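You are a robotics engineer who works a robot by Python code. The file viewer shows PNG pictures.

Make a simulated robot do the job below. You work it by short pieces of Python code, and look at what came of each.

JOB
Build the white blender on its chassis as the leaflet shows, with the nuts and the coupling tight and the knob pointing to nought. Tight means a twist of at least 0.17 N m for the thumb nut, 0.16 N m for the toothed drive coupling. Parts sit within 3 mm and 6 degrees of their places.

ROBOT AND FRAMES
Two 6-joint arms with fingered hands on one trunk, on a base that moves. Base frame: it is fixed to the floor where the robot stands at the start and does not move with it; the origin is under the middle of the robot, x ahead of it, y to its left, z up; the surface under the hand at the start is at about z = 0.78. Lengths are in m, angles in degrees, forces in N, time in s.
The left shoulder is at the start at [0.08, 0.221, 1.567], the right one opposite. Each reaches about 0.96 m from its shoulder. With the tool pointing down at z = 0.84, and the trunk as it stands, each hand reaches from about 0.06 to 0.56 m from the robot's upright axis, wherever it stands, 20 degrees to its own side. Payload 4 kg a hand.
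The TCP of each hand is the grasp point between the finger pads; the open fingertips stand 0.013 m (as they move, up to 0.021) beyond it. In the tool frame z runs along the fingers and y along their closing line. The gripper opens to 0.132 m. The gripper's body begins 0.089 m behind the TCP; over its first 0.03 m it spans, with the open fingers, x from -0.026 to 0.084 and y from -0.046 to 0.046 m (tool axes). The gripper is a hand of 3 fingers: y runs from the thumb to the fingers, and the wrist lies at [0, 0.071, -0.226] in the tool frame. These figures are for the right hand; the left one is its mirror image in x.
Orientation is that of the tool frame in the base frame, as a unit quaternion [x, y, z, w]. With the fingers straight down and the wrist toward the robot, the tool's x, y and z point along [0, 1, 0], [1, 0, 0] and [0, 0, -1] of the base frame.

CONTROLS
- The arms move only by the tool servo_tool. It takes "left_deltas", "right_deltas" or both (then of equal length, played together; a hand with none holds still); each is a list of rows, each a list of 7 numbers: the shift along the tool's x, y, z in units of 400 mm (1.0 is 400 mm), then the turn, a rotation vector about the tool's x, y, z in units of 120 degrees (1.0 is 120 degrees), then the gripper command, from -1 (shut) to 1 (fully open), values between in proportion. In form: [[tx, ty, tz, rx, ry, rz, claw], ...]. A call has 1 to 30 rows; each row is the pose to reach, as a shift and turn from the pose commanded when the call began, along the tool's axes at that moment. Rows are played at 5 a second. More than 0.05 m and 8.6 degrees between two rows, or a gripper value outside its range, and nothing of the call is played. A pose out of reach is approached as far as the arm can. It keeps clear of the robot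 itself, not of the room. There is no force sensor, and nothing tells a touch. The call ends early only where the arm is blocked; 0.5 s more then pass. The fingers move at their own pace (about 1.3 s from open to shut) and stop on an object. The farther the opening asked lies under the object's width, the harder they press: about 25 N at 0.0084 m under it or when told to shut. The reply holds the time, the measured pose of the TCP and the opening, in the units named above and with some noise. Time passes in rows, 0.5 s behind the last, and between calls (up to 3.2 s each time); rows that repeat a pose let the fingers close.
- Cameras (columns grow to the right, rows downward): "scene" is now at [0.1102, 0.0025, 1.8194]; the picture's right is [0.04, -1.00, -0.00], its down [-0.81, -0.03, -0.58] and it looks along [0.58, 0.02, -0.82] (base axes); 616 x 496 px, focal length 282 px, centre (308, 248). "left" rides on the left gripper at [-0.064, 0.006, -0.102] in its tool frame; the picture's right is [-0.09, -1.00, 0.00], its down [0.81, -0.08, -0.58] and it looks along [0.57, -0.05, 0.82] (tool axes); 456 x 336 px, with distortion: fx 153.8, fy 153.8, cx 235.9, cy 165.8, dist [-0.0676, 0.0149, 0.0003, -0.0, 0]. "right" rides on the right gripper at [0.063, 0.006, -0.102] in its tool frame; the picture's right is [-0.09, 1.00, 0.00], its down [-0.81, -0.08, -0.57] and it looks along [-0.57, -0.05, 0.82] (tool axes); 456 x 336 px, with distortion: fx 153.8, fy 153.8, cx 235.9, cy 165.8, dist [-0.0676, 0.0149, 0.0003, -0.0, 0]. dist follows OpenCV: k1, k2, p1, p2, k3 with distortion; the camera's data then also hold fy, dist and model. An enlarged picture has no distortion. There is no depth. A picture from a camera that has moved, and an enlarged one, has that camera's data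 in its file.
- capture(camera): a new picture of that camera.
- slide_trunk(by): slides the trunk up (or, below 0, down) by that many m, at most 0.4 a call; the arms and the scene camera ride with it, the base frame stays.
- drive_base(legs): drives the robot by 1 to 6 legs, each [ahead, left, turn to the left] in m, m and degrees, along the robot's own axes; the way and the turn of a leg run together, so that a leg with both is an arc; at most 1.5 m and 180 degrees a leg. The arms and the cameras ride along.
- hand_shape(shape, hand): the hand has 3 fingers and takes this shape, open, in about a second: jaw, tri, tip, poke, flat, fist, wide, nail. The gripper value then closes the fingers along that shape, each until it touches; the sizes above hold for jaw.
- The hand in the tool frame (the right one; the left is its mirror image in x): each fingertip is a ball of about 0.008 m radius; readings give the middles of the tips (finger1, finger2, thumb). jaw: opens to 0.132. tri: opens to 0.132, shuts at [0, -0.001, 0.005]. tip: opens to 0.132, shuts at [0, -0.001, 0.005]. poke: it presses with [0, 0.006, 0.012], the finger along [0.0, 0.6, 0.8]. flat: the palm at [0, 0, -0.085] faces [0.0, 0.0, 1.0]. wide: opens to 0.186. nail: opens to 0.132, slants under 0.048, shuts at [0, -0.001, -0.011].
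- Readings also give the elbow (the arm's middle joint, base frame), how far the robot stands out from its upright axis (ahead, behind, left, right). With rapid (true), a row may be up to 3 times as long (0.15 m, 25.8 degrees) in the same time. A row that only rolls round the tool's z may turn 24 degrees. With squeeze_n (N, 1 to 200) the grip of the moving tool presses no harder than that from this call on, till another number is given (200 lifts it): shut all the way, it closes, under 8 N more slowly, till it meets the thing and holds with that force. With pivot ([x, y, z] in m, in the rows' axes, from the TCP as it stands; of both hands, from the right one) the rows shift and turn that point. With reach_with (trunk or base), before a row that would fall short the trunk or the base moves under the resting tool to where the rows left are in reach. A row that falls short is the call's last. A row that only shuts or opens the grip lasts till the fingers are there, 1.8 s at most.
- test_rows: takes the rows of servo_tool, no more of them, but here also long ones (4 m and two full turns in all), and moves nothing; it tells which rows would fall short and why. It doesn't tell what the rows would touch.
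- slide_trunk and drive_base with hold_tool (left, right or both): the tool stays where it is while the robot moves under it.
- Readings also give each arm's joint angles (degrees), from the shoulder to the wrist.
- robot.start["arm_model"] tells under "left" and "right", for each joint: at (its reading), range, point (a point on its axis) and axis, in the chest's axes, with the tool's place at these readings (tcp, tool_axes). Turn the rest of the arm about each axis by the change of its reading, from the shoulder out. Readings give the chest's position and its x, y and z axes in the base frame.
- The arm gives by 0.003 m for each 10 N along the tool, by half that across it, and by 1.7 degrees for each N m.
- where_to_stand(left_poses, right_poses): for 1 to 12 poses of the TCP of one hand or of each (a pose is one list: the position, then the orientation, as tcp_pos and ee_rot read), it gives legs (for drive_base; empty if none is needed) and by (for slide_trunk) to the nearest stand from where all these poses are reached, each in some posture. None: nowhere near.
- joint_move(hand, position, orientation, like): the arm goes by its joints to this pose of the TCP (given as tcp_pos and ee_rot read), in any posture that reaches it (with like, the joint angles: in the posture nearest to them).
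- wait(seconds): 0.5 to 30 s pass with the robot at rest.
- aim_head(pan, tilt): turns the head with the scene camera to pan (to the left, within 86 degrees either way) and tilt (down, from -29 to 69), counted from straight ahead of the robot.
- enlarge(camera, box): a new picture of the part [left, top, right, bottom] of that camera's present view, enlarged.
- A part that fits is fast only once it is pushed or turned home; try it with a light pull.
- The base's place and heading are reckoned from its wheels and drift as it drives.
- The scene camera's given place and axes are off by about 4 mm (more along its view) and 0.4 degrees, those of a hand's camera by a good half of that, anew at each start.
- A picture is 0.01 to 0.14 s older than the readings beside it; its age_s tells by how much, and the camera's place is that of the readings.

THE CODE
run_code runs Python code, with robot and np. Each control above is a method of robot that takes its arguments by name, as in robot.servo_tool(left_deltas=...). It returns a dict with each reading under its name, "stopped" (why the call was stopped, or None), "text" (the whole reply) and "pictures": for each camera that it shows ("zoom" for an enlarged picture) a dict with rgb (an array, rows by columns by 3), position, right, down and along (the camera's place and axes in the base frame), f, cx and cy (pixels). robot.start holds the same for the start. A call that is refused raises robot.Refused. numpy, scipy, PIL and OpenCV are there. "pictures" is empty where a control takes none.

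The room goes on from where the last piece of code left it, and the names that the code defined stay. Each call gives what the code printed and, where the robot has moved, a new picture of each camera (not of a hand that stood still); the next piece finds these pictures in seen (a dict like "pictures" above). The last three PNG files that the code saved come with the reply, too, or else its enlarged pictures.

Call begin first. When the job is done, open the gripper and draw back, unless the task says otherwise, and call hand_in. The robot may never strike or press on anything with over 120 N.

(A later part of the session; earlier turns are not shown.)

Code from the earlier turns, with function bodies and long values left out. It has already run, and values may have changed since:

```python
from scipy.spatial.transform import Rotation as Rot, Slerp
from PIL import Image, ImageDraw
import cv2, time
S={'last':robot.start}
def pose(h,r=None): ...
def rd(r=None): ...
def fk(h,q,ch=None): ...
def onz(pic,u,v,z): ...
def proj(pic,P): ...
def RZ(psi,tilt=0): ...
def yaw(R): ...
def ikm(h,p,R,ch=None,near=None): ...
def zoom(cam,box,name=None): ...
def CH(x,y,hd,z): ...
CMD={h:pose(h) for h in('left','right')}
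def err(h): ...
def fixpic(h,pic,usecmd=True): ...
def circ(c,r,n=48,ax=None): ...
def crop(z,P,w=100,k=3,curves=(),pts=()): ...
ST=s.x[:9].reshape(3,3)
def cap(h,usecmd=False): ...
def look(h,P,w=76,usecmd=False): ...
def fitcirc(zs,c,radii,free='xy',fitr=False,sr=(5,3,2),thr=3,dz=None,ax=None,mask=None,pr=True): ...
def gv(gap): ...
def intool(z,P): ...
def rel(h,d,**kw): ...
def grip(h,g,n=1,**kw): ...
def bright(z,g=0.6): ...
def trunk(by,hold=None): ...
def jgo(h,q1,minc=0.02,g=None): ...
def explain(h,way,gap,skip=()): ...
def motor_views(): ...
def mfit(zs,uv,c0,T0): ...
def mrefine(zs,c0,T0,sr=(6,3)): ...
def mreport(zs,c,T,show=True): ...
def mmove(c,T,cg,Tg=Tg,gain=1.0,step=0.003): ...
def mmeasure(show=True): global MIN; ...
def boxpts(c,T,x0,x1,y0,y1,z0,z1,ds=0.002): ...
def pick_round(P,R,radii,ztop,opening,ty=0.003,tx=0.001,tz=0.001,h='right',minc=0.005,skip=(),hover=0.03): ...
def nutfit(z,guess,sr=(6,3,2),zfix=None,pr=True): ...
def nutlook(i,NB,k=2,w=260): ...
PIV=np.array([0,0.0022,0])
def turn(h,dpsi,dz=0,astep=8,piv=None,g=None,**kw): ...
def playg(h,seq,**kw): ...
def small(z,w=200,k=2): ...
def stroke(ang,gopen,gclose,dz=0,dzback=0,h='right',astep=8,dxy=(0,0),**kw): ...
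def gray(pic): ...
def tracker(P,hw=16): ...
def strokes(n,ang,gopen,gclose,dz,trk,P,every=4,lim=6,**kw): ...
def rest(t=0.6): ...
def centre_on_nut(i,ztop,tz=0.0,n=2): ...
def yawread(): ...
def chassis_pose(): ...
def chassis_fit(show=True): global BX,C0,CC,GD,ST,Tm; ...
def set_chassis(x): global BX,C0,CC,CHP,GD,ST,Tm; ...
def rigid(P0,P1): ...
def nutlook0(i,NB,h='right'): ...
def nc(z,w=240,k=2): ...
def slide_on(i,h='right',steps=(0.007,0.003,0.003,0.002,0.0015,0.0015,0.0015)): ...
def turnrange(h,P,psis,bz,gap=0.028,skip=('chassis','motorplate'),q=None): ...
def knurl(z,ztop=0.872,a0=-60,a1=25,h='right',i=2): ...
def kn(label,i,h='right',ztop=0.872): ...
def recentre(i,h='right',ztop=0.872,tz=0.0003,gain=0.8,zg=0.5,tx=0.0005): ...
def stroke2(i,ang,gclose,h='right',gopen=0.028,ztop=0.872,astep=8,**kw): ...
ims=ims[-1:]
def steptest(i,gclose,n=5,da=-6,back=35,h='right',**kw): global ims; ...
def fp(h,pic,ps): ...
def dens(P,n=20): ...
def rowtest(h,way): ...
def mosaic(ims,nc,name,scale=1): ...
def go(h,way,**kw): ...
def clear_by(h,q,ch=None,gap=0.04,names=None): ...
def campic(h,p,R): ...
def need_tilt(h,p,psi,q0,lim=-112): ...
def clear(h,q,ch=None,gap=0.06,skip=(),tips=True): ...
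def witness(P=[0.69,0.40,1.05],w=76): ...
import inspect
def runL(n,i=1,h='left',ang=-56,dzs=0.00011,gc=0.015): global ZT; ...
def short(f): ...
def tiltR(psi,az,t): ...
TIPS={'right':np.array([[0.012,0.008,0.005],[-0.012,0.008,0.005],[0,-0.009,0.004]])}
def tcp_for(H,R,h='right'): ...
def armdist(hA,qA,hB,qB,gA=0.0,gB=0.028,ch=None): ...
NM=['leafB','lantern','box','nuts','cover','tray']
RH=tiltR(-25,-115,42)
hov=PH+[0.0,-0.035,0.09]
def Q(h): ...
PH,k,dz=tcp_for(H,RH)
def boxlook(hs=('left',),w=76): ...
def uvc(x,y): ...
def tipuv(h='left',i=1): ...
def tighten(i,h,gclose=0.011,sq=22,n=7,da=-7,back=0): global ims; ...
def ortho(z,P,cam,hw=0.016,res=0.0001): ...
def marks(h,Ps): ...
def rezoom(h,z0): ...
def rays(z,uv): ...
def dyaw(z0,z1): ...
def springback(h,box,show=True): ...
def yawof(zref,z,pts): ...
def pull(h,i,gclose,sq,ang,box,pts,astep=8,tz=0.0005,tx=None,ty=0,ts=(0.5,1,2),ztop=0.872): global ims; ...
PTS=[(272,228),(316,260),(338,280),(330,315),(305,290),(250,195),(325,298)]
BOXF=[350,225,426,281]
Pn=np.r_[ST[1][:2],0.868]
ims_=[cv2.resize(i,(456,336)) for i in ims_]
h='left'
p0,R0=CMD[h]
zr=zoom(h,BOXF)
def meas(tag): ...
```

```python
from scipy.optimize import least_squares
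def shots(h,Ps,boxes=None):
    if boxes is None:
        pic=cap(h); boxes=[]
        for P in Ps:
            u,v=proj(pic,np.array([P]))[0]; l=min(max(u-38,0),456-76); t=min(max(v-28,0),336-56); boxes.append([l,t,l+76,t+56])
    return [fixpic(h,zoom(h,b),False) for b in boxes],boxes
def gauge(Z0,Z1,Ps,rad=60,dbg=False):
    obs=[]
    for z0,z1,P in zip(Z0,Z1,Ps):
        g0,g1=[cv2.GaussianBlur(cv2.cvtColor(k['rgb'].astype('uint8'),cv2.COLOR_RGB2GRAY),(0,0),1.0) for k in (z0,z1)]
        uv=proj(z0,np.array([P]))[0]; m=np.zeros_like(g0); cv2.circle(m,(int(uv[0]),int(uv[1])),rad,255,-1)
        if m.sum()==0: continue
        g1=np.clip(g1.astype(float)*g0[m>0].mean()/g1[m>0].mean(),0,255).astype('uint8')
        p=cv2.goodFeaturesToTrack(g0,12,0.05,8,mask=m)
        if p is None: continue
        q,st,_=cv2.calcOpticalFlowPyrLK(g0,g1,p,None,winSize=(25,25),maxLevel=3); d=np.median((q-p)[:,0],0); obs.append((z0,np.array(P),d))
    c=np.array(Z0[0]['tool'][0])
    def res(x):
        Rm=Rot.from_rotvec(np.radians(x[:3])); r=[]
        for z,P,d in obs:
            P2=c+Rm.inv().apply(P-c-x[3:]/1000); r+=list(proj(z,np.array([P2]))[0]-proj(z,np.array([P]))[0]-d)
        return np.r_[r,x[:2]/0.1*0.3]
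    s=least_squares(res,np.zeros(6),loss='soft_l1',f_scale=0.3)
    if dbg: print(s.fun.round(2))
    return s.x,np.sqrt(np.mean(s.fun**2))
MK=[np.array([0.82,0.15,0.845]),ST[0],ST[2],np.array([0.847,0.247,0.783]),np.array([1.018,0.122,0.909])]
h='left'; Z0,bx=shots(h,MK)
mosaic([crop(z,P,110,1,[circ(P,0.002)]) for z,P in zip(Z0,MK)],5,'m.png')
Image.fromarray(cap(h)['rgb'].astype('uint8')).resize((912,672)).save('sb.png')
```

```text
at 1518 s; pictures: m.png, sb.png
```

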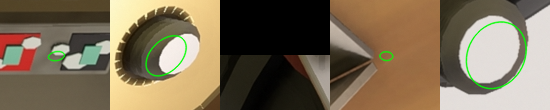

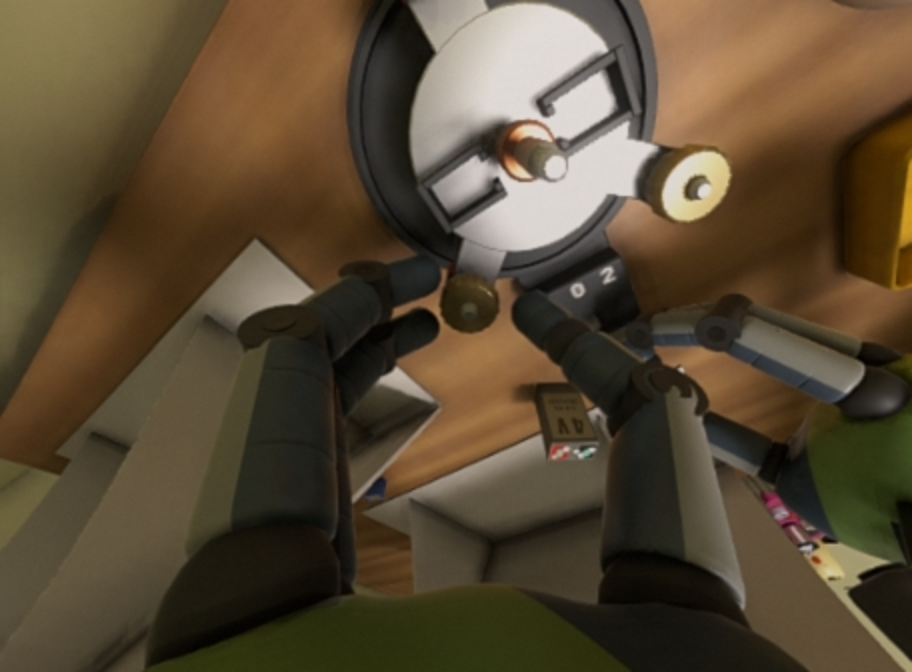

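```python
pic=cap('left'); F1=onz(pic,128,120,0.783); T1=onz(pic,424,74,0.80); print(F1,T1)
MK=[np.array([0.82,0.15,0.845]),ST[0],np.array([0.848,0.249,0.783]),F1]
def scan(h,i,MK,gclose,sq,back,n,da,ztop=0.872,tz=0.0005,tx=None,rec=True):
    global ims
    tx=(0.0005 if h=='right' else -0.0005) if tx is None else tx
    p0,R0=CMD[h]; playg(h,[(p0,R0,gv(0.028))]*2); turn(h,back); rest(0.5)
    if rec:
        for k in range(2):
            d=recentre(i,h,ztop,tx=tx,tz=tz,zg=0.3,gain=0.5); p0,R0=CMD[h]; playg(h,[(p0+d,R0,gv(0.028))]*3)
    p0,R0=CMD[h]; playg(h,[(p0,R0,gv(gclose))]*5,squeeze_n=sq); ims=[]; kn('c',i,h); A=[]
    for k in range(n):
        r=turn(h,da); A.append(shots(h,MK)+(r[h+'_fingertips'],))
    kn('end',i,h); p1,R1=CMD[h]; playg(h,[(p1,R1,gv(0.028))]*3); turn(h,-n*da); out=[]
    for k in range(n):
        turn(h,da); Zr,_=shots(h,MK,A[k][1]); x,rms=gauge(Zr,A[k][0],MK); out.append(x[2]/1.7)
        print(k,'T %.3f'%(x[2]/1.7),'tilt',x[:2].round(2),'defl tool',CMD[h][1].inv().apply(x[3:]).round(1),'rms %.2f'%rms,[t[1] for t in A[k][2]])
    mosaic(ims,2,'m.png',1.5); return out
o=scan('left',1,MK,0.009,25,36,13,-3); print(err('right'))
```

```text
[1.0347 0.285  0.783 ] [ 0.9431 -0.0393  0.8   ]
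  nut in tool [-1.3  1.9  0.3] [0.9774 0.1608 0.872 ]
  nut in tool [-0.5  1.8  1.1] [0.978  0.1608 0.872 ]
c [-0.7  0.8  0.1] [0.   0.04 0.16] [-0.4  2.3  0. ]
end [0.1 0.5 1. ] [ 0.14 -0.01  0.54] [-0.6  2.5  0.4]
0 T 0.007 tilt [-0.03  0.32] defl tool [ 0.5  0.5 -0.1] rms 13.99 [0.0149, 0.0145, -0.0152]
1 T 0.084 tilt [ 0.04 -0.03] defl tool [ 0.2 -0.1 -0.3] rms 15.33 [0.0149, 0.0145, -0.0148]
2 T -3.057 tilt [10.28  2.69] defl tool [  8.1 -16.1  13.1] rms 24.53 [0.0149, 0.0133, -0.0148]
3 T -6.986 tilt [18.65  6.54] defl tool [ 17.8 -21.5  27.3] rms 48.00 [0.0149, 0.0133, -0.0148]
4 T -0.643 tilt [3.38 0.79] defl tool [ 2.3 -6.1  3.5] rms 10.41 [0.0149, 0.0133, -0.0155]
5 T 0.529 tilt [-0.84 -0.31] defl tool [ 0.5  1.6 -0.9] rms 19.63 [0.0149, 0.0133, -0.0155]
6 T 0.449 tilt [ 0.04 -0.16] defl tool [ 0.2 -0.  -0.1] rms 48.31 [0.0149, 0.0133, -0.0155]
7 T 0.308 tilt [0.25 0.07] defl tool [ 0.6 -0.4  0.3] rms 0.32 [0.0156, 0.0133, -0.0136]
8 T 0.350 tilt [0.2  0.09] defl tool [ 0.4 -0.4 -0.2] rms 0.24 [0.0156, 0.0133, -0.0136]
9 T 0.064 tilt [0.21 0.13] defl tool [ 1.1  0.2 -0.1] rms 0.26 [0.0154, 0.0133, -0.015]
10 T 0.238 tilt [0.18 0.39] defl tool [ 1.7 -0.1  0.7] rms 0.43 [0.0159, 0.0133, -0.015]
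11 T 0.173 tilt [0.24 0.2 ] defl tool [1.3 0.1 0.9] rms 0.32 [0.0149, 0.0133, -0.015]
12 T 0.298 tilt [0.17 0.2 ] defl tool [1.8 0.3 0.2] rms 0.35 [0.0157, 0.0133, -0.015]
(array([ 0.3, -0.8,  3.7]), array([-0.11,  0.14, -0.04]))
at 1563 s; pictures: scene, left, m.png
```

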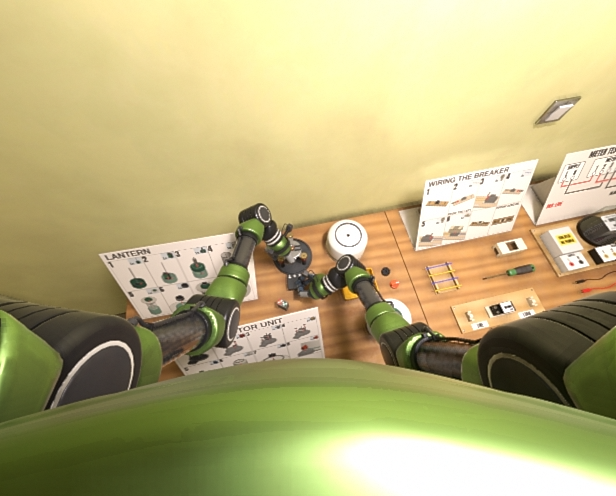

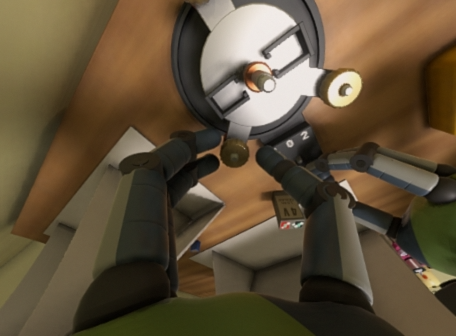

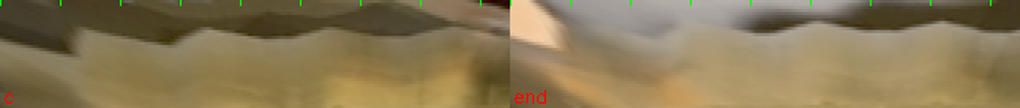

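```python
turn('left',25); rel('left',[0,0,0.06],step=0.015)
rel('right',[0,0,0.008],step=0.002,free=False); go('right',[(PH+[0,-0.01,0.04],RH),(hov,RH)],step=0.015,skip=('chassis',))
grip('right',gv(0.028),2)
HL=np.array([0.887,0.128,0.8096])
print(CH(1.49) if callable(CH) else CH)
ch0=None
qR1=[ikm('right',np.r_[ST[0][:2],0.8725],RZ(p),near=[0,0,0,80,35,-80,60])[0] for p in (-40,-65,-92)]
print([q.round() for q in qR1])
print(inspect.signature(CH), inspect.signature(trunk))
```

```text
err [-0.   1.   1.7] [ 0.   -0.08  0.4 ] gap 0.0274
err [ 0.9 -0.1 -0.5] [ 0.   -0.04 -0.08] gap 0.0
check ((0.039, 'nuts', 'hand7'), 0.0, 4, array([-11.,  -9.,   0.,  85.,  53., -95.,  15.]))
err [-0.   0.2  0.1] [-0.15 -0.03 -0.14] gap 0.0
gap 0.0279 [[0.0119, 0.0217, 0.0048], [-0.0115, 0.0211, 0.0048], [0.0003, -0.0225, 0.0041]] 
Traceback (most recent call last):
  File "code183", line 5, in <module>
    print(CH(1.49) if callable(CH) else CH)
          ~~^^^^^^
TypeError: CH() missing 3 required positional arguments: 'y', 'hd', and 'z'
at 1575 s; pictures: scene, right, left
```

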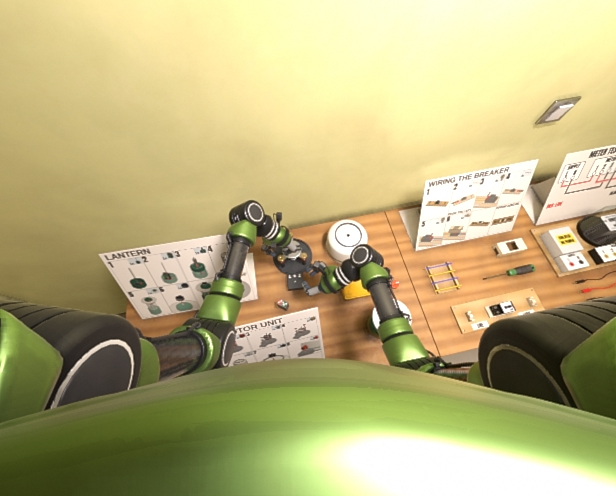

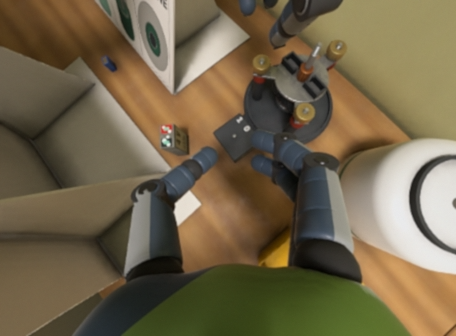

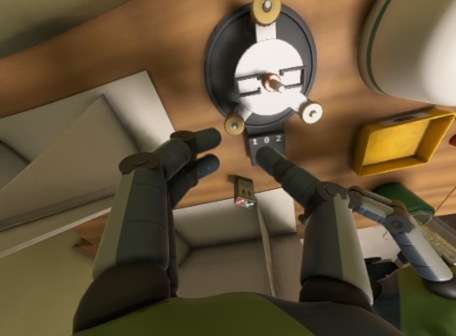

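```python
HL=np.array([0.887,0.128,0.8096])
TIPS['left']=TIPS['right']*[-1,1,1]
bx_,by_=0.5107,0.0585
qR1=[ikm('right',np.r_[ST[0][:2],0.8725],RZ(p),near=[0,0,0,80,35,-80,60]) for p in (-40,-65,-92)]
print([(q.round(),round(e,1)) for q,e in qR1]); qR1=[q for q,e in qR1]
for zt in (1.584,1.54,1.49):
    ch=CH(bx_,by_,0,zt); qq=[ikm('right',np.r_[ST[2][:2],0.8725],RZ(p),ch,near=[0,0,0,60,-35,-80,-110]) for p in (146,120,96)]
    print(zt,[(q.round(),round(e,1),clear('right',q,ch,0.028,('chassis','motorplate','nuts'),True)) for q,e in qq])
res=[]
for psi in range(-180,180,20):
  for az in (70,90,110,130,150):
    for t in (25,35,45):
        R=tiltR(psi,az,t); p,k,dz=tcp_for(HL,R,'left'); q,e=ikm('left',p,R)
        if e>0.5: continue
        c=clear('left',q,None,0.0,('chassis',),True); d=min(armdist('left',q,'right',x) for x in qR1)
        res.append((round(min(c[0],d[0]-0.02),3),psi,az,t,int(k),c,d,q.round()))
res.sort(key=lambda r:-r[0])
for r in res[:25]: print(r)
```

```text
[(array([-23.,  25.,   0.,  43.,  35., -89.,  56.]), np.float64(0.0)), (array([-22.,  18.,   0.,  54.,  41., -78.,  76.]), np.float64(0.0)), (array([-23.,  12.,   0.,  63.,  41., -62.,  99.]), np.float64(0.0))]
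1.584 [(array([-38.,  42.,   0.,  12., 129.,  51., 104.]), np.float64(5.7), (0.003, 'shaft', 'hand7')), (array([-38.,  43.,   0.,  12., 136.,  64., 121.]), np.float64(21.8), (0.01, 'holders', 'hand1')), (array([-37.,  44.,   0.,  12., 146.,  73., 136.]), np.float64(35.1), (0.014, 'holders', 'hand1'))]
1.54 [(array([-38.,  32.,   0.,  40., -42., -64., -92.]), np.float64(0.0), (0.007, 'shaft', 'hand7')), (array([-38.,  46.,   0.,  12., 138.,  70., 117.]), np.float64(2.8), (0.015, 'holders', 'hand4')), (array([-37.,  47.,   0.,  12., 146.,  80., 133.]), np.float64(16.8), (0.02, 'holders', 'hand1'))]
1.49 [(array([ -38.,   28.,    0.,   56.,  -39.,  -73., -100.]), np.float64(0.0), (0.007, 'shaft', 'hand7')), (array([-38.,  35.,   0.,  42., -40., -86., -76.]), np.float64(0.0), (0.015, 'holders', 'hand4')), (array([-37.,  47.,   0.,  21., -33., -91., -52.]), np.float64(0.0), (0.009, 'wall', 'hand19'))]
(0.018, -80, 90, 35, 1, (0.018, 'leafB', 'fore'), (np.float64(0.038), 'hand10', 'hand6'), array([-14.,  -5.,   0.,  73.,  -3., -76., -67.]))
(0.015, -120, 90, 35, 0, (0.015, 'leafB', 'fore'), (np.float64(0.036), 'hand10', 'hand6'), array([-15.,  -8.,   0.,  76.,  -7., -50., -95.]))
(0.014, -100, 70, 35, 1, (0.014, 'leafL', 'hand15'), (np.float64(0.034), 'hand10', 'hand6'), array([-14.,  -1.,   0.,  69.,  -5., -74., -86.]))
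(np.float64(0.013), -80, 90, 25, 1, (0.022, 'leafB', 'fore'), (np.float64(0.033), 'hand19', 'hand15'), array([-21.,  -4.,   0.,  74., -11., -82., -57.]))
(0.011, -60, 90, 35, 1, (0.011, 'box', 'hand6'), (np.float64(0.032), 'hand10', 'hand6'), array([-13.,  -1.,   0.,  69.,   3., -86., -54.]))
(np.float64(0.011), 40, 150, 25, 1, (0.013, 'leafB', 'fore'), (np.float64(0.031), 'hand16', 'hand9'), array([-13.,  -9.,   0.,  76.,  39., -75.,  32.]))
(np.float64(0.01), -100, 110, 25, 0, (0.015, 'leafB', 'fore'), (np.float64(0.03), 'hand10', 'hand6'), array([-25.,  -8.,   0.,  78., 157.,  65., 118.]))
(np.float64(0.008), -80, 110, 35, 0, (0.016, 'leafB', 'fore'), (np.float64(0.028), 'hand7', 'hand6'), array([-16.,  -8.,   0.,  76.,  -8., -66., -58.]))
(np.float64(0.008), -80, 130, 25, 0, (0.013, 'leafB', 'fore'), (np.float64(0.028), 'hand10', 'hand6'), array([-28.,  -8.,   0.,  78., -22., -74., -41.]))
(0.008, -60, 90, 45, 1, (0.008, 'leafL', 'hand15'), (np.float64(0.035), 'hand7', 'hand6'), array([ -6.,  -1.,   0.,  65.,  11., -82., -65.]))
(0.008, -60, 130, 35, 0, (0.008, 'leafB', 'fore'), (np.float64(0.03), 'hand7', 'hand6'), array([-20., -11.,   0.,  79.,  -8., -69., -34.]))
(np.float64(0.008), 20, 130, 25, 1, (0.013, 'box', 'hand6'), (np.float64(0.028), 'hand11', 'hand6'), array([-11.,  -4.,   0.,  72.,  33., -87.,  15.]))
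(0.008, 20, 130, 35, 1, (0.008, 'box', 'hand6'), (np.float64(0.034), 'hand8', 'hand6'), array([ -7.,  -7.,   0.,  72.,  38., -83.,   4.]))
(np.float64(0.007), -120, 90, 25, 0, (0.02, 'leafB', 'fore'), (np.float64(0.027), 'hand15', 'hand6'), array([-22.,  -7.,   0.,  77., 160.,  58.,  96.]))
(np.float64(0.007), -60, 150, 25, 0, (0.012, 'leafB', 'fore'), (np.float64(0.027), 'hand7', 'hand6'), array([-31.,  -7.,   0.,  77., -19., -81., -20.]))
(np.float64(0.007), 20, 150, 25, 1, (0.015, 'box', 'hand6'), (np.float64(0.027), 'hand8', 'hand6'), array([-17.,  -8.,   0.,  76.,  28., -80.,  23.]))
(np.float64(0.006), -140, 90, 25, 0, (0.01, 'leafB', 'fore'), (np.float64(0.026), 'hand15', 'hand6'), array([-22., -10.,   0.,  79., 160.,  44.,  80.]))
(np.float64(0.006), -100, 90, 35, 0, (0.014, 'leafL', 'hand15'), (np.float64(0.026), 'hand10', 'hand6'), array([-14.,  -5.,   0.,  73.,  -7., -63., -81.]))
(0.006, -100, 110, 35, 0, (0.006, 'leafB', 'fore'), (np.float64(0.037), 'hand7', 'hand6'), array([-19., -11.,   0.,  79., -15., -54., -68.]))
(np.float64(0.006), -60, 130, 25, 0, (0.021, 'leafB', 'fore'), (np.float64(0.026), 'hand7', 'hand6'), array([-24.,  -6.,   0.,  76., -12., -81., -31.]))
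(np.float64(0.006), 100, 70, 25, 0, (0.008, 'leafB', 'fore'), (np.float64(0.026), 'hand16', 'hand6'), array([  0.,  -1.,   0.,  61.,  66., -76.,  77.]))
(0.005, -80, 90, 45, 1, (0.005, 'leafL', 'hand15'), (np.float64(0.041), 'hand7', 'hand6'), array([ -7.,  -5.,   0.,  70.,   7., -71., -78.]))
(0.005, -60, 110, 25, 1, (0.005, 'box', 'hand6'), (np.float64(0.033), 'hand10', 'hand6'), array([-22.,  -5.,   0.,  75.,  -6., -85., -38.]))
(0.005, -60, 110, 35, 1, (0.005, 'box', 'hand6'), (np.float64(0.038), 'hand7', 'hand6'), array([-16.,  -8.,   0.,  77.,   0., -76., -46.]))
(0.005, -40, 150, 25, 0, (0.005, 'box', 'hand6'), (np.float64(0.029), 'hand7', 'hand6'), array([-26.,  -7.,   0.,  77.,  -7., -84., -11.]))
at 1575 s; pictures: none, as the robot has not moved
```

```python
for zt in (1.584,1.56,1.54):
    ch=CH(bx_,by_,0,zt); qp,e=ikm('right',PH,RH,ch,near=[-16,0,0,59,55,-81,5]); print(zt,'press',qp.round(),clear_by('right',qp,ch,0.0,NM))
    for p in range(-150,-60,12):
        q,e=ikm('left',np.r_[ST[2][:2],0.8725]-RZ(p).apply(PIV),RZ(p),ch,near=[-20,20,0,50,-35,-80,-90])
        print('  ',p,q.round(),round(e,1),clear_by('left',q,ch,0.028,['wall','leafL','leafB','shaft','holders']),armdist('right',qp,'left',q,ch=ch))
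```

```text
1.584 press [-16.   2.   0.  55.  56. -79.   3.] {'leafB': (87, 'fore'), 'lantern': (70, 'fore'), 'box': (35, 'hand6'), 'nuts': (37, 'hand7'), 'cover': (92, 'hand19'), 'tray': (91, 'hand15')}
   -150 [ -23.   18.    0.   54.  -40.  -53. -107.] 0.0 {'wall': (15, 'hand6'), 'leafL': (83, 'hand16'), 'leafB': (95, 'fore'), 'shaft': (-6, 'hand8'), 'holders': (10, 'hand5')} (np.float64(0.097), 'hand7', 'hand8')
   -138 [-24.  21.   0.  50. -43. -60. -95.] 0.0 {'wall': (19, 'hand6'), 'leafL': (85, 'hand16'), 'leafB': (104, 'fore'), 'shaft': (2, 'hand8'), 'holders': (8, 'hand5')} (np.float64(0.096), 'hand7', 'hand8')
   -126 [-25.  24.   0.  45. -43. -67. -84.] 0.0 {'wall': (24, 'hand15'), 'leafL': (91, 'hand16'), 'leafB': (117, 'fore'), 'shaft': (12, 'hand8'), 'holders': (10, 'hand5')} (np.float64(0.098), 'hand7', 'hand8')
   -114 [-25.  28.   0.  38. -42. -72. -74.] 0.0 {'wall': (24, 'hand15'), 'leafL': (100, 'hand16'), 'leafB': (134, 'fore'), 'shaft': (19, 'hand5'), 'holders': (13, 'hand5')} (np.float64(0.102), 'hand7', 'hand8')
   -102 [-25.  33.   0.  29. -40. -77. -63.] 0.0 {'wall': (25, 'hand15'), 'leafL': (111, 'hand16'), 'leafB': (157, 'fore'), 'shaft': (25, 'hand2'), 'holders': (17, 'hand5')} (np.float64(0.098), 'hand16', 'hand16')
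   -90 [-24.  42.   0.  12. 143.  76. 131.] 1.2 {'wall': (26, 'hand15'), 'leafL': (114, 'hand15'), 'leafB': (197, 'fore'), 'shaft': (29, 'hand2'), 'holders': (22, 'hand5')} (np.float64(0.091), 'hand16', 'hand16')
   -78 [-23.  42.   0.  12. 148.  80. 138.] 7.1 {'wall': (24, 'hand19'), 'leafL': (108, 'hand15'), 'leafB': (202, 'fore'), 'shaft': (31, 'hand2'), 'holders': (26, 'hand2')} (np.float64(0.085), 'hand16', 'hand16')
   -66 [-22.  42.   0.  12. 154.  83. 146.] 12.3 {'wall': (16, 'hand19'), 'leafL': (103, 'hand15'), 'leafB': (207, 'fore'), 'shaft': (33, 'hand2'), 'holders': (25, 'hand3')} (np.float64(0.082), 'hand16', 'hand16')
1.56 press [-16.  -1.   0.  64.  55. -83.   8.] {'leafB': (87, 'fore'), 'lantern': (62, 'fore'), 'box': (35, 'hand6'), 'nuts': (37, 'hand7'), 'cover': (92, 'hand19'), 'tray': (91, 'hand15')}
   -150 [ -23.   16.    0.   61.  -38.  -57. -111.] 0.0 {'wall': (15, 'hand6'), 'leafL': (83, 'hand16'), 'leafB': (70, 'fore'), 'shaft': (-6, 'hand8'), 'holders': (10, 'hand5')} (np.float64(0.097), 'hand7', 'hand8')
   -138 [-24.  19.   0.  57. -41. -64. -99.] 0.0 {'wall': (19, 'hand6'), 'leafL': (85, 'hand16'), 'leafB': (78, 'fore'), 'shaft': (2, 'hand8'), 'holders': (8, 'hand5')} (np.float64(0.096), 'hand7', 'hand8')
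   -126 [-25.  21.   0.  53. -42. -71. -88.] 0.0 {'wall': (24, 'hand15'), 'leafL': (91, 'hand16'), 'leafB': (88, 'fore'), 'shaft': (12, 'hand8'), 'holders': (10, 'hand5')} (np.float64(0.098), 'hand7', 'hand8')
   -114 [-25.  25.   0.  48. -41. -77. -78.] 0.0 {'wall': (24, 'hand15'), 'leafL': (100, 'hand16'), 'leafB': (102, 'fore'), 'shaft': (19, 'hand5'), 'holders': (13, 'hand5')} (np.float64(0.102), 'hand7', 'hand8')
   -102 [-25.  28.   0.  42. -39. -83. -68.] 0.0 {'wall': (25, 'hand15'), 'leafL': (111, 'hand16'), 'leafB': (118, 'fore'), 'shaft': (25, 'hand2'), 'holders': (17, 'hand5')} (np.float64(0.098), 'hand16', 'hand16')
   -90 [-24.  32.   0.  35. -36. -87. -58.] 0.0 {'wall': (25, 'hand15'), 'leafL': (115, 'hand15'), 'leafB': (139, 'fore'), 'shaft': (29, 'hand2'), 'holders': (23, 'hand5')} (np.float64(0.092), 'hand16', 'hand16')
   -78 [-23.  38.   0.  25. -32. -89. -47.] 0.0 {'wall': (16, 'hand19'), 'leafL': (115, 'hand15'), 'leafB': (167, 'fore'), 'shaft': (34, 'hand2'), 'holders': (29, 'hand2')} (np.float64(0.089), 'hand16', 'hand16')
   -66 [-22.  44.   0.  12. 154.  88. 145.] 2.3 {'wall': (4, 'hand19'), 'leafL': (112, 'hand15'), 'leafB': (203, 'fore'), 'shaft': (37, 'hand0'), 'holders': (27, 'hand3')} (np.float64(0.088), 'hand16', 'hand16')
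1.54 press [-16.  -3.   0.  70.  54. -85.  11.] {'leafB': (87, 'fore'), 'lantern': (54, 'fore'), 'box': (35, 'hand6'), 'nuts': (37, 'hand7'), 'cover': (92, 'hand19'), 'tray': (91, 'hand15')}
   -150 [ -23.   15.    0.   66.  -36.  -60. -114.] 0.0 {'wall': (15, 'hand6'), 'leafL': (83, 'hand16'), 'leafB': (49, 'fore'), 'shaft': (-6, 'hand8'), 'holders': (10, 'hand5')} (np.float64(0.097), 'hand7', 'hand8')
   -138 [ -24.   17.    0.   63.  -40.  -67. -102.] 0.0 {'wall': (19, 'hand6'), 'leafL': (85, 'hand16'), 'leafB': (56, 'fore'), 'shaft': (2, 'hand8'), 'holders': (8, 'hand5')} (np.float64(0.096), 'hand7', 'hand8')
   -126 [-25.  20.   0.  59. -41. -74. -91.] 0.0 {'wall': (24, 'hand15'), 'leafL': (91, 'hand16'), 'leafB': (65, 'fore'), 'shaft': (12, 'hand8'), 'holders': (10, 'hand5')} (np.float64(0.098), 'hand7', 'hand8')
   -114 [-25.  23.   0.  54. -41. -81. -81.] 0.0 {'wall': (24, 'hand15'), 'leafL': (100, 'hand16'), 'leafB': (77, 'fore'), 'shaft': (19, 'hand5'), 'holders': (13, 'hand5')} (np.float64(0.102), 'hand7', 'hand8')
   -102 [-25.  26.   0.  49. -39. -87. -71.] 0.0 {'wall': (25, 'hand15'), 'leafL': (111, 'hand16'), 'leafB': (91, 'fore'), 'shaft': (25, 'hand2'), 'holders': (17, 'hand5')} (np.float64(0.098), 'hand16', 'hand16')
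   -90 [-24.  29.   0.  44. -36. -92. -61.] 0.0 {'wall': (25, 'hand15'), 'leafL': (115, 'hand15'), 'leafB': (107, 'fore'), 'shaft': (29, 'hand2'), 'holders': (23, 'hand5')} (np.float64(0.092), 'hand16', 'hand16')
   -78 [-23.  33.   0.  37. -32. -95. -51.] 0.0 {'wall': (16, 'hand19'), 'leafL': (115, 'hand15'), 'leafB': (127, 'fore'), 'shaft': (34, 'hand2'), 'holders': (29, 'hand2')} (np.float64(0.089), 'hand16', 'hand16')
   -66 [-22.  37.   0.  30. -27. -98. -40.] 0.0 {'wall': (2, 'hand19'), 'leafL': (115, 'hand15'), 'leafB': (150, 'fore'), 'shaft': (38, 'hand0'), 'holders': (28, 'hand3')} (np.float64(0.089), 'hand16', 'hand16')
at 1575 s; pictures: none, as the robot has not moved
```

```python
def jcheck(h,qs,gap=0.028,n=12,skip=(),ch=None,pr=True):
    o='right' if h=='left' else 'left'; worst=(9,); wd=(9,)
    for a,b in zip(qs,qs[1:]):
        for t in np.linspace(0,1,n+1):
            q=np.array(a)+(np.array(b)-np.array(a))*t; c=clear(h,q,ch,gap,skip,True); d=armdist(h,q,o,Q(o),gap,0.028,ch)
            if pr: print(round(t,2),fk(h,q,ch)[0].round(3),c,d)
            worst=min(worst,c); wd=min(wd,d)
    return worst,wd
qa=Q('left'); print(qa)
qa1,_=ikm('left',CMD['left'][0]+[-0.01,-0.01,0.05],CMD['left'][1])
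PBk=np.r_[ST[2][:2],0.8725]-RZ(-90).apply(PIV)
qb,e=ikm('left',PBk+[-0.03,0,0.09],RZ(-90),near=[-20,20,0,50,-35,-80,-90]); print(qa1.round(),qb.round(),e)
print(jcheck('left',[qa1,qb]))
```

```text
[ -7.5   3.3   0.   84.3  40.  -88.9  87.5]
[ -9.   2.   0.  94.  40. -94.  94.] [ -25.   20.    0.   66.  -37. -103.  -68.] 1.9335714270258827e-13
0.0 [0.967 0.147 0.982] (0.063, 'leafL', 'hand7') (np.float64(0.071), 'hand6', 'hand16')
0.08 [0.994 0.157 0.974] (0.053, 'shaft', 'hand0') (np.float64(0.078), 'hand6', 'hand7')
0.17 [1.018 0.162 0.969] (0.042, 'shaft', 'hand0') (np.float64(0.086), 'hand6', 'hand4')
0.25 [1.04  0.162 0.967] (0.04, 'shaft', 'hand0') (np.float64(0.091), 'hand15', 'hand16')
0.33 [1.058 0.157 0.967] (0.042, 'shaft', 'hand3') (np.float64(0.095), 'hand15', 'hand16')
0.42 [1.072 0.149 0.966] (0.036, 'wall', 'hand7') (np.float64(0.099), 'hand15', 'hand16')
0.5 [1.08  0.14  0.965] (0.029, 'wall', 'hand7') (np.float64(0.103), 'hand15', 'hand16')
0.58 [1.083 0.131 0.963] (0.028, 'wall', 'hand7') (np.float64(0.093), 'hand16', 'hand16')
0.67 [1.081 0.123 0.96 ] (0.034, 'wall', 'hand7') (np.float64(0.084), 'hand16', 'hand16')
0.75 [1.075 0.119 0.957] (0.043, 'wall', 'hand7') (np.float64(0.079), 'hand16', 'hand16')
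0.83 [1.066 0.119 0.956] (0.044, 'shaft', 'hand0') (np.float64(0.079), 'hand16', 'hand16')
0.92 [1.055 0.124 0.957] (0.044, 'shaft', 'hand0') (np.float64(0.083), 'hand16', 'hand16')
1.0 [1.043 0.132 0.963] (0.039, 'shaft', 'hand2') (np.float64(0.092), 'hand16', 'hand16')
((0.028, 'wall', 'hand7'), (np.float64(0.071), 'hand6', 'hand16'))
at 1575 s; pictures: none, as the robot has not moved
```

```python
qm=(qa1+qb)/2+np.array([0,-5,0,9,0,0,0]); print(jcheck('left',[qa1,qm,qb],pr=False))
jgo('left',qa1); jgo('left',qm); jgo('left',qb)
print(short(trunk))
trunk(-0.028,'both'); rd()
```

```text
((0.039, 'shaft', 'hand2'), (np.float64(0.071), 'hand6', 'hand16'))
check ((0.053, 'shaft', 'hand0'), 0.0, 5, array([ -9.,   2.,   0.,  94.,  40., -94.,  94.]))
check ((0.045, 'wall', 'hand7'), 0.0, 6, array([-17.,   6.,   0.,  89.,   2., -99.,  13.]))
check ((0.039, 'shaft', 'hand2'), 0.0, 6, array([ -25.,   20.,    0.,   66.,  -37., -103.,  -68.]))
chest + NULL call unpack c, A ('left', 'right') get_it to L4 h hold, h 'both' build_ contai to L2 to L1 print + NULL h 'clear after' clear + NULL h S 'last' binary h '_joint angles' + binary c 0 0 by build_ + A build_ GR h binary 1 + 0.066 * call call pop_to clear + NULL h S 'last' binary h '_joint angles' + binary c 0 0 by build_ + A build_ GR h binary 1 + 0.066 * call 0 binary 0.01 bool(>) to L3 to L1 load_a raise_ end_fo pop_to upd + NULL robot slide_trunk () 'by' by build_ hold to_boo to L5 'hold_tool' hold build_ to L6 build_ dict_m call_f call r rest + NULL 0.6 call pop_to ('left', 'right') get_it to L8 h resync + NULL h call pop_to to L7 end_fo pop_to print + NULL r 'stopped' binary S 'last' binary 'chest position' binary call pop_to None
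None [0.5122, 0.058, 1.5599]
left [1.0479, 0.1322, 0.961] [1.0, 0.0, 0.002, 0.001] gap 0.0274 jaw J [-25.4, 19.5, 0.0, 71.5, -37.3, -106.6, -70.4]
right [0.8871, 0.0614, 0.9194] [0.788, 0.501, 0.302, -0.191] gap 0.0282 jaw J [-11.1, -10.1, 0.0, 90.3, 52.8, -96.6, 18.6]
t 1585.4 stopped None base [0.5104, 0.0582, -0.0] chest [0.5122, 0.058, 1.5599] trunk [-0.81, 0.03]
at 1585 s; pictures: scene, left
```

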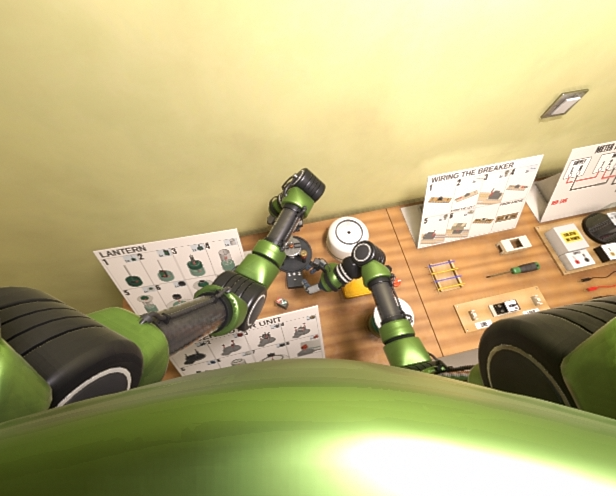

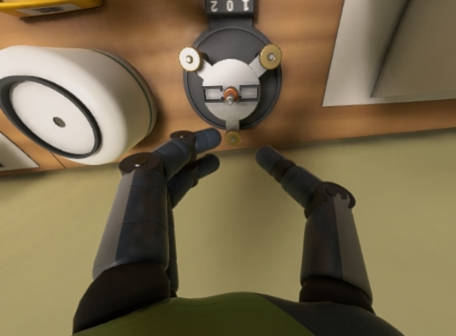

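```python
h='left'; R=RZ(-86); P=np.r_[ST[2][:2],0.8975]-R.apply(PIV)
go(h,[(P+[0,0,0.04],R),(P,R)],step=0.015,skip=('nuts',))
z=look(h,np.r_[ST[2][:2],0.872]); c,_=fitcirc([bright(z)],np.r_[ST[2][:2],0.872],[0.0105,0.0035],sr=(20,10,5,3),pr=False); print(c,ST[2],intool(z,c)*1000)
a=crop(bright(z),c,200,2,[circ(c,0.0105),circ(c,0.0035)])
grip('right',-1,2,squeeze_n=25)
PH2=PH+[0.002,-0.002,0]
go('right',[(PH2+[0,-0.01,0.04],RH),(PH2+[0,0,0.006],RH)],step=0.012,skip=('chassis',))
def press(h,target=3.2,maxd=0.012):
    z0=CMD[h][0][2]
    while err(h)[0][2]<target and z0-CMD[h][0][2]<maxd:
        r=rel(h,[0,0,-0.0015],step=0.001,free=False,quiet=True); print(CMD[h][0],err(h)[0],r[h+'_fingertips'])
    p,R=pose(h); print(p+R.apply(np.array(S['last'][h+'_fingertips'])))
press('right'); mosaic([a],1,'m.png')
```

```text
check ((0.025, 'motorplate', 'hand2'), 0.0, 5, array([-24.,  28.,   0.,  47., -35., -96., -59.]))
err [-0.3 -0.3 -0.5] [-0.13  0.34 -0.22] gap 0.0274
[1.0752 0.13   0.872 ] [1.0734 0.1302 0.8765] [ 2.6917  2.9658 24.7564]
gap 0.0002 [[0.0124, 0.0016, 0.0031], [-0.0121, 0.0017, 0.0037], [0.0, -0.001, 0.0009]] 
check ((0.035, 'nuts', 'hand7'), 0.0, 3, array([-16.,  -2.,   0.,  67.,  54., -84.,   9.]))
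err [-1.1 -0.7  1.4] [-0.15 -0.13  0.37] gap 0.0002
[0.8943 0.092  0.8333] [ 1.3 -0.5 -0.3] [[0.0124, 0.0016, 0.0031], [-0.0116, 0.0009, 0.0033], [0.0, -0.001, 0.0009]]
[0.8943 0.092  0.8318] [ 1.2  0.4 -0.8] [[0.0124, 0.0016, 0.0031], [-0.0116, 0.0009, 0.0033], [0.0, -0.001, 0.0009]]
[0.8943 0.092  0.8303] [0.6 0.1 0.8] [[0.0124, 0.0016, 0.0031], [-0.0116, 0.0009, 0.0033], [0.0, -0.001, 0.0009]]
[0.8943 0.092  0.8288] [0.8 0.2 2. ] [[0.0124, 0.0016, 0.0031], [-0.0116, 0.0009, 0.0033], [0.0, -0.001, 0.0009]]
[0.8943 0.092  0.8273] [ 1.5 -0.1  1.6] [[0.0124, 0.0016, 0.0031], [-0.0116, 0.0009, 0.0033], [0.0, -0.001, 0.0009]]
[0.8943 0.092  0.8258] [ 2.  -0.   2.8] [[0.0124, 0.0016, 0.0031], [-0.0129, 0.0001, 0.0011], [0.0, -0.001, 0.0009]]
[0.8943 0.092  0.8243] [2.5 0.3 4.4] [[0.0124, 0.0016, 0.0031], [-0.0129, 0.0001, 0.0011], [0.0, -0.001, 0.0009]]
[[0.9029 0.1019 0.8347]
 [0.8932 0.0842 0.8192]
 [0.8961 0.0933 0.828 ]]
at 1600 s; pictures: scene, right, left, m.png
```

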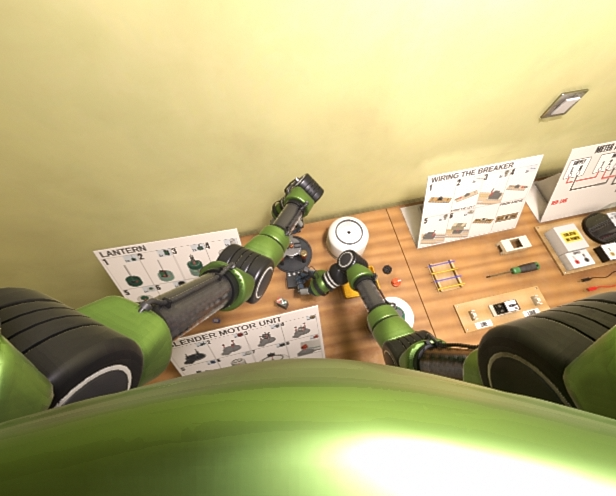

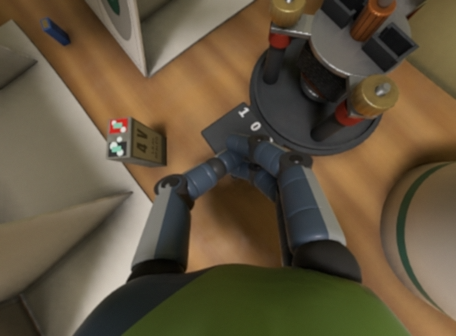

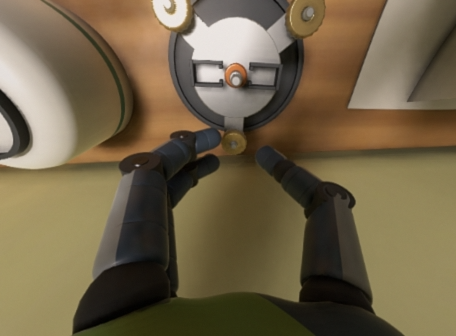

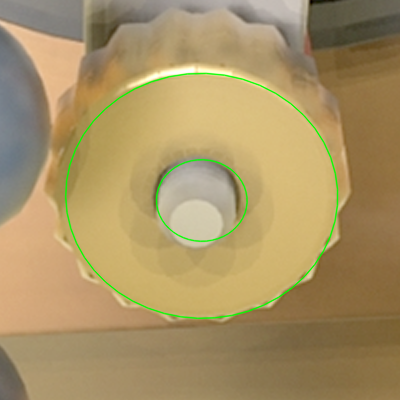

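```python
h='left'; R=CMD[h][1]; ST[2][:2]=[1.0748,0.130]
p=CMD[h][0]+R.apply([0.003,0.0005,0]); 
go(h,[(p,R),(np.r_[p[:2],0.8728],R)],step=0.006,skip=('nuts','motorplate','chassis'),minc=0.005)
z=tighten(2,'left',gclose=0.009,sq=25,n=6,da=-7); print(err('right'),S['last']['right_fingertips'])
```

```text
check ((0.025, 'holders', 'hand2'), 0.0, 2, array([-24.,  33.,   0.,  35., -34., -89., -55.]))
err [-1.1 -0.6  1.8] [-0.06  0.17 -0.11] gap 0.0274
  nut in tool [1.1 2.5 1.4] [1.076  0.1298 0.872 ]
  nut in tool [-0.2  3.   0. ] [1.0757 0.13   0.872 ]
c [-2.1  0.9 -0.4] [-0.04  0.11 -0.07] [-1.1  2.3  0.3]
[[-0.0118, 0.016, 0.0047], [0.0115, 0.0128, 0.0054], [-0.0003, -0.0144, 0.0039]]
t1 [-2.2  1.1  0.1] [ 0.29 -0.24  0.51] [-1.1  2.1  0.9]
    [[-0.0118, 0.016, 0.0047], [0.0115, 0.0128, 0.0054], [-0.0003, -0.0144, 0.0039]]
t2 [-0.5  2.2  1.6] [ 0.27 -0.15  0.63] [-1.4  1.5  1.8]
    [[-0.0118, 0.016, 0.0047], [0.0122, 0.0111, 0.003], [-0.0003, -0.0144, 0.0039]]
t3 [ 0.4  1.3 -1. ] [ 0.36 -0.18  0.7 ] [-2.4  2.2  0.3]
    [[-0.0118, 0.016, 0.0047], [0.0115, 0.0103, 0.0042], [-0.0003, -0.0144, 0.0039]]
t4 [-0.2  0.7 -0.2] [ 0.33 -0.2   0.71] [-3.3  2.5  0.4]
    [[-0.0121, 0.0176, 0.0052], [0.012, 0.0086, 0.0039], [-0.0003, -0.0144, 0.0039]]
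t5 [-0.1  0.9 -0.2] [ 0.16 -0.3   0.54] [-4.5  1.8  0.5]
    [[-0.0121, 0.0176, 0.0052], [0.012, 0.0075, 0.0029], [-0.0003, -0.0144, 0.0039]]
t6 [-0.6  0.7  0.1] [0.24 0.03 0.44] [-4.6  2.   0.3]
    [[-0.0121, 0.0176, 0.0052], [0.0117, 0.0077, 0.0038], [-0.0003, -0.0144, 0.0039]]
(array([2.8, 0.2, 4.1]), array([ 0.15, -0.22,  0.23])) [[0.0124, 0.0016, 0.0031], [-0.0129, 0.0001, 0.0011], [0.0, -0.001, 0.0009]]
at 1616 s; pictures: scene, left, m.png
```

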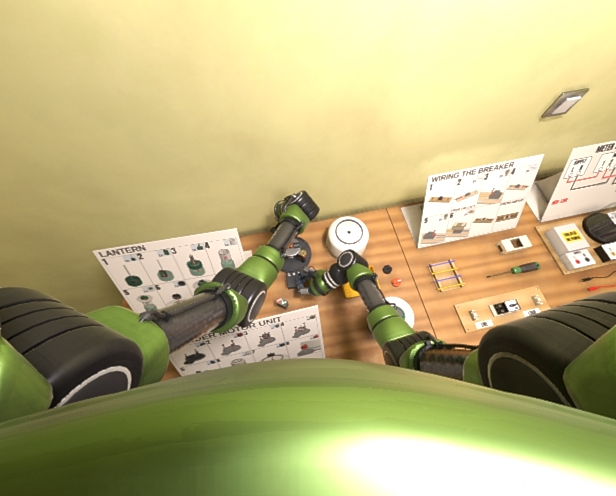

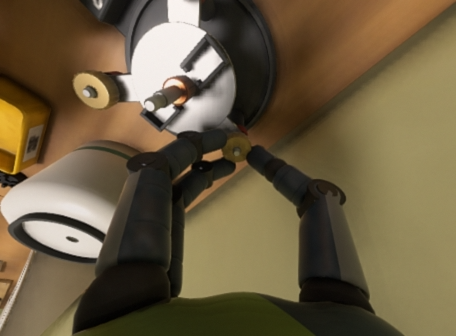

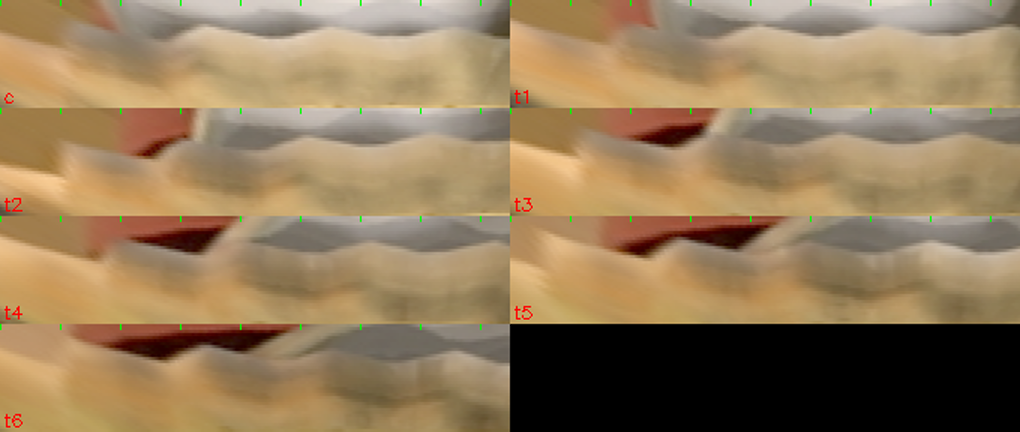

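```python
MK2=[F1,ST[0],np.array([1.018,0.122,0.909]),np.array([1.0636,-0.0882,0.8844])]
Za,bx=shots('left',MK2)
p0,R0=CMD['left']; playg('left',[(p0,R0,gv(0.028))]*3); rest(0.5); Zb,_=shots('left',MK2,bx)
print(gauge(Zb,Za,MK2,dbg=True))
def nutpos(h,i):
    z=look(h,ST[i]); c,_=fitcirc([bright(z)],np.r_[ST[i][:2],0.872],[0.0105,0.0035],sr=(30,20,10,5,3),pr=False); return c,crop(bright(z),c,150,2,[circ(c,0.0105),circ(np.r_[ST[i][:2],0.872],0.0105)])
turn('left',40); rest(0.5); out=[]
for h,i in (('left',2),('left',0),('left',1),('right',0),('right',1)):
    try:
        c,im=nutpos(h,i); print(h,i,c,ST[i]); out.append(im)
    except Exception as e: print(h,i,e)
mosaic(out,5,'m.png')
```

```text
[ 0.02  0.04 -0.   -0.03 -0.03  0.01 -0.32 -0.15]
(array([-0.1072, -0.0497,  0.2573,  0.4177,  0.0159,  0.6411]), np.float64(0.12716227690798954))
left 2 [1.074 0.134 0.872] [1.0748 0.13   0.8765]
left 0 [0.9881 0.0784 0.872 ] [0.9876 0.0778 0.8762]
left 1 [0.9766 0.1621 0.872 ] [0.9773 0.1606 0.876 ]
right 0 [0.9863 0.079  0.872 ] [0.9876 0.0778 0.8762]
right 1 [0.9773 0.1606 0.872 ] [0.9773 0.1606 0.876 ]
at 1622 s; pictures: scene, right, left, m.png
```

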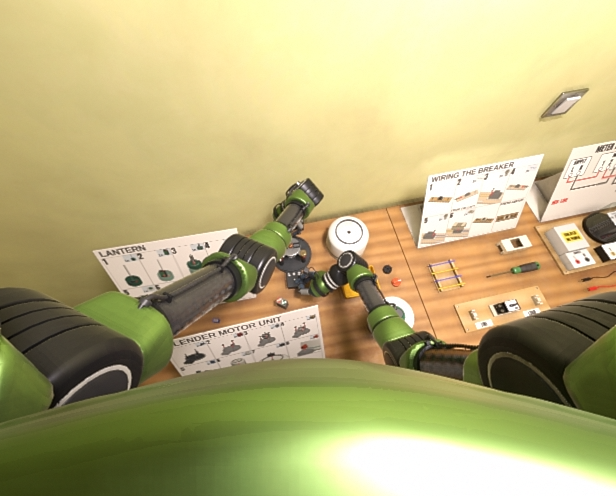

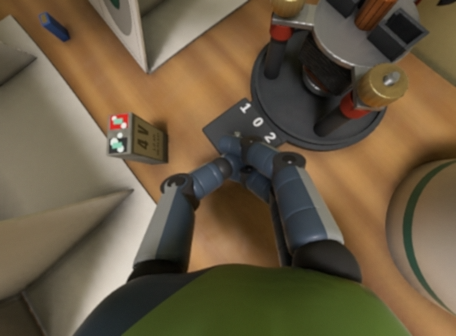

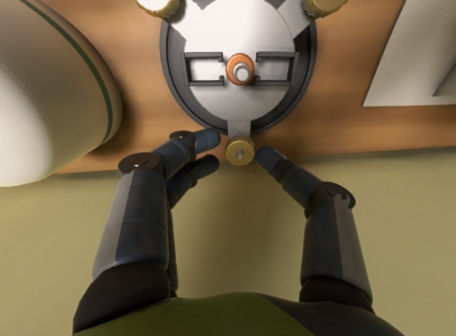

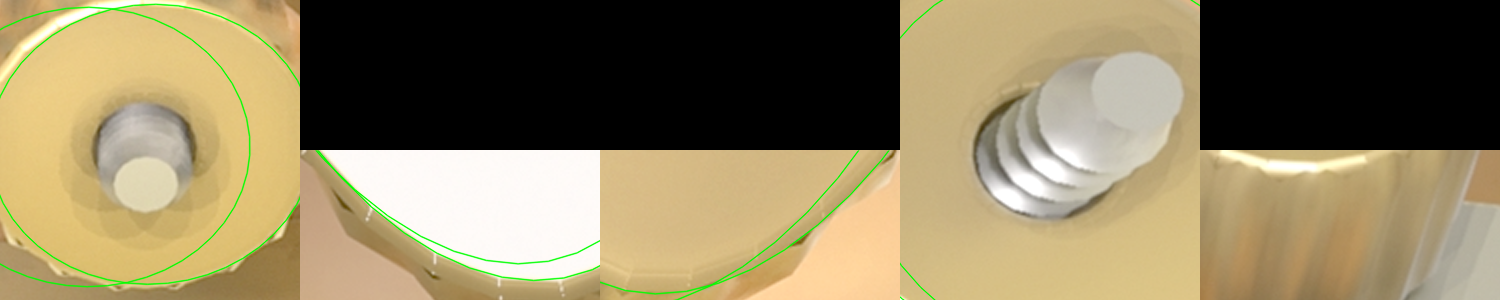

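```python
print(err('right'),S['last']['right_fingertips']); press('right',3.4,0.0045)
ST[2][:2]=[1.074,0.134]; ST[0][:2]=[0.9865,0.0792]; ST[1][:2]=[0.9763,0.162]
h='left'; R=RZ(-80); p=np.r_[ST[2][:2],CMD[h][0][2]]-R.apply(PIV)
go(h,[(p,R)],step=0.003,astep=4,skip=('nuts','motorplate','chassis'),minc=0.005)
pic=cap('left'); MK2=[F1,np.array([1.018,0.1245,0.909]),np.array([1.018+0.004,0.1245-0.0355,0.871]),np.array([1.018-0.004,0.1245+0.0355,0.871]),np.array([1.0636,-0.0882,0.8844])]
Z0,_=shots(h,MK2); mosaic([crop(z,P,110,1,[circ(P,0.002)]) for z,P in zip(Z0,MK2)],5,'m.png')
```

```text
(array([-1.8, -0.3,  0.4]), array([-0.06,  0.38,  0.17])) [[0.0125, -0.0038, 0.0014], [-0.012, -0.0074, -0.0006], [0.0001, 0.0048, -0.0007]]
[0.8943 0.092  0.8228] [-1.7 -0.4  1.9] [[0.0125, -0.0038, 0.0014], [-0.012, -0.0074, -0.0006], [0.0002, 0.0053, 0.0008]]
[0.8943 0.092  0.8213] [ 0.2 -0.4  3.1] [[0.0125, -0.0038, 0.0014], [-0.012, -0.0074, -0.0006], [-0.0005, 0.0033, -0.0003]]
[0.8943 0.092  0.8198] [ 0.4 -0.7  4.1] [[0.0125, -0.0038, 0.0014], [-0.0117, -0.0089, -0.0016], [-0.0005, 0.0033, -0.0003]]
[[0.8955 0.1022 0.8312]
 [0.8825 0.0861 0.8173]
 [0.8975 0.0894 0.8238]]
check ((0.02, 'wall', 'hand19'), 0.0, 2, array([-23.,  34.,   0.,  34., -32., -92., -51.]))
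err [-0.7  2.3 -1.2] [0.22 0.13 0.33] gap 0.0289
at 1629 s; pictures: scene, left, m.png
```

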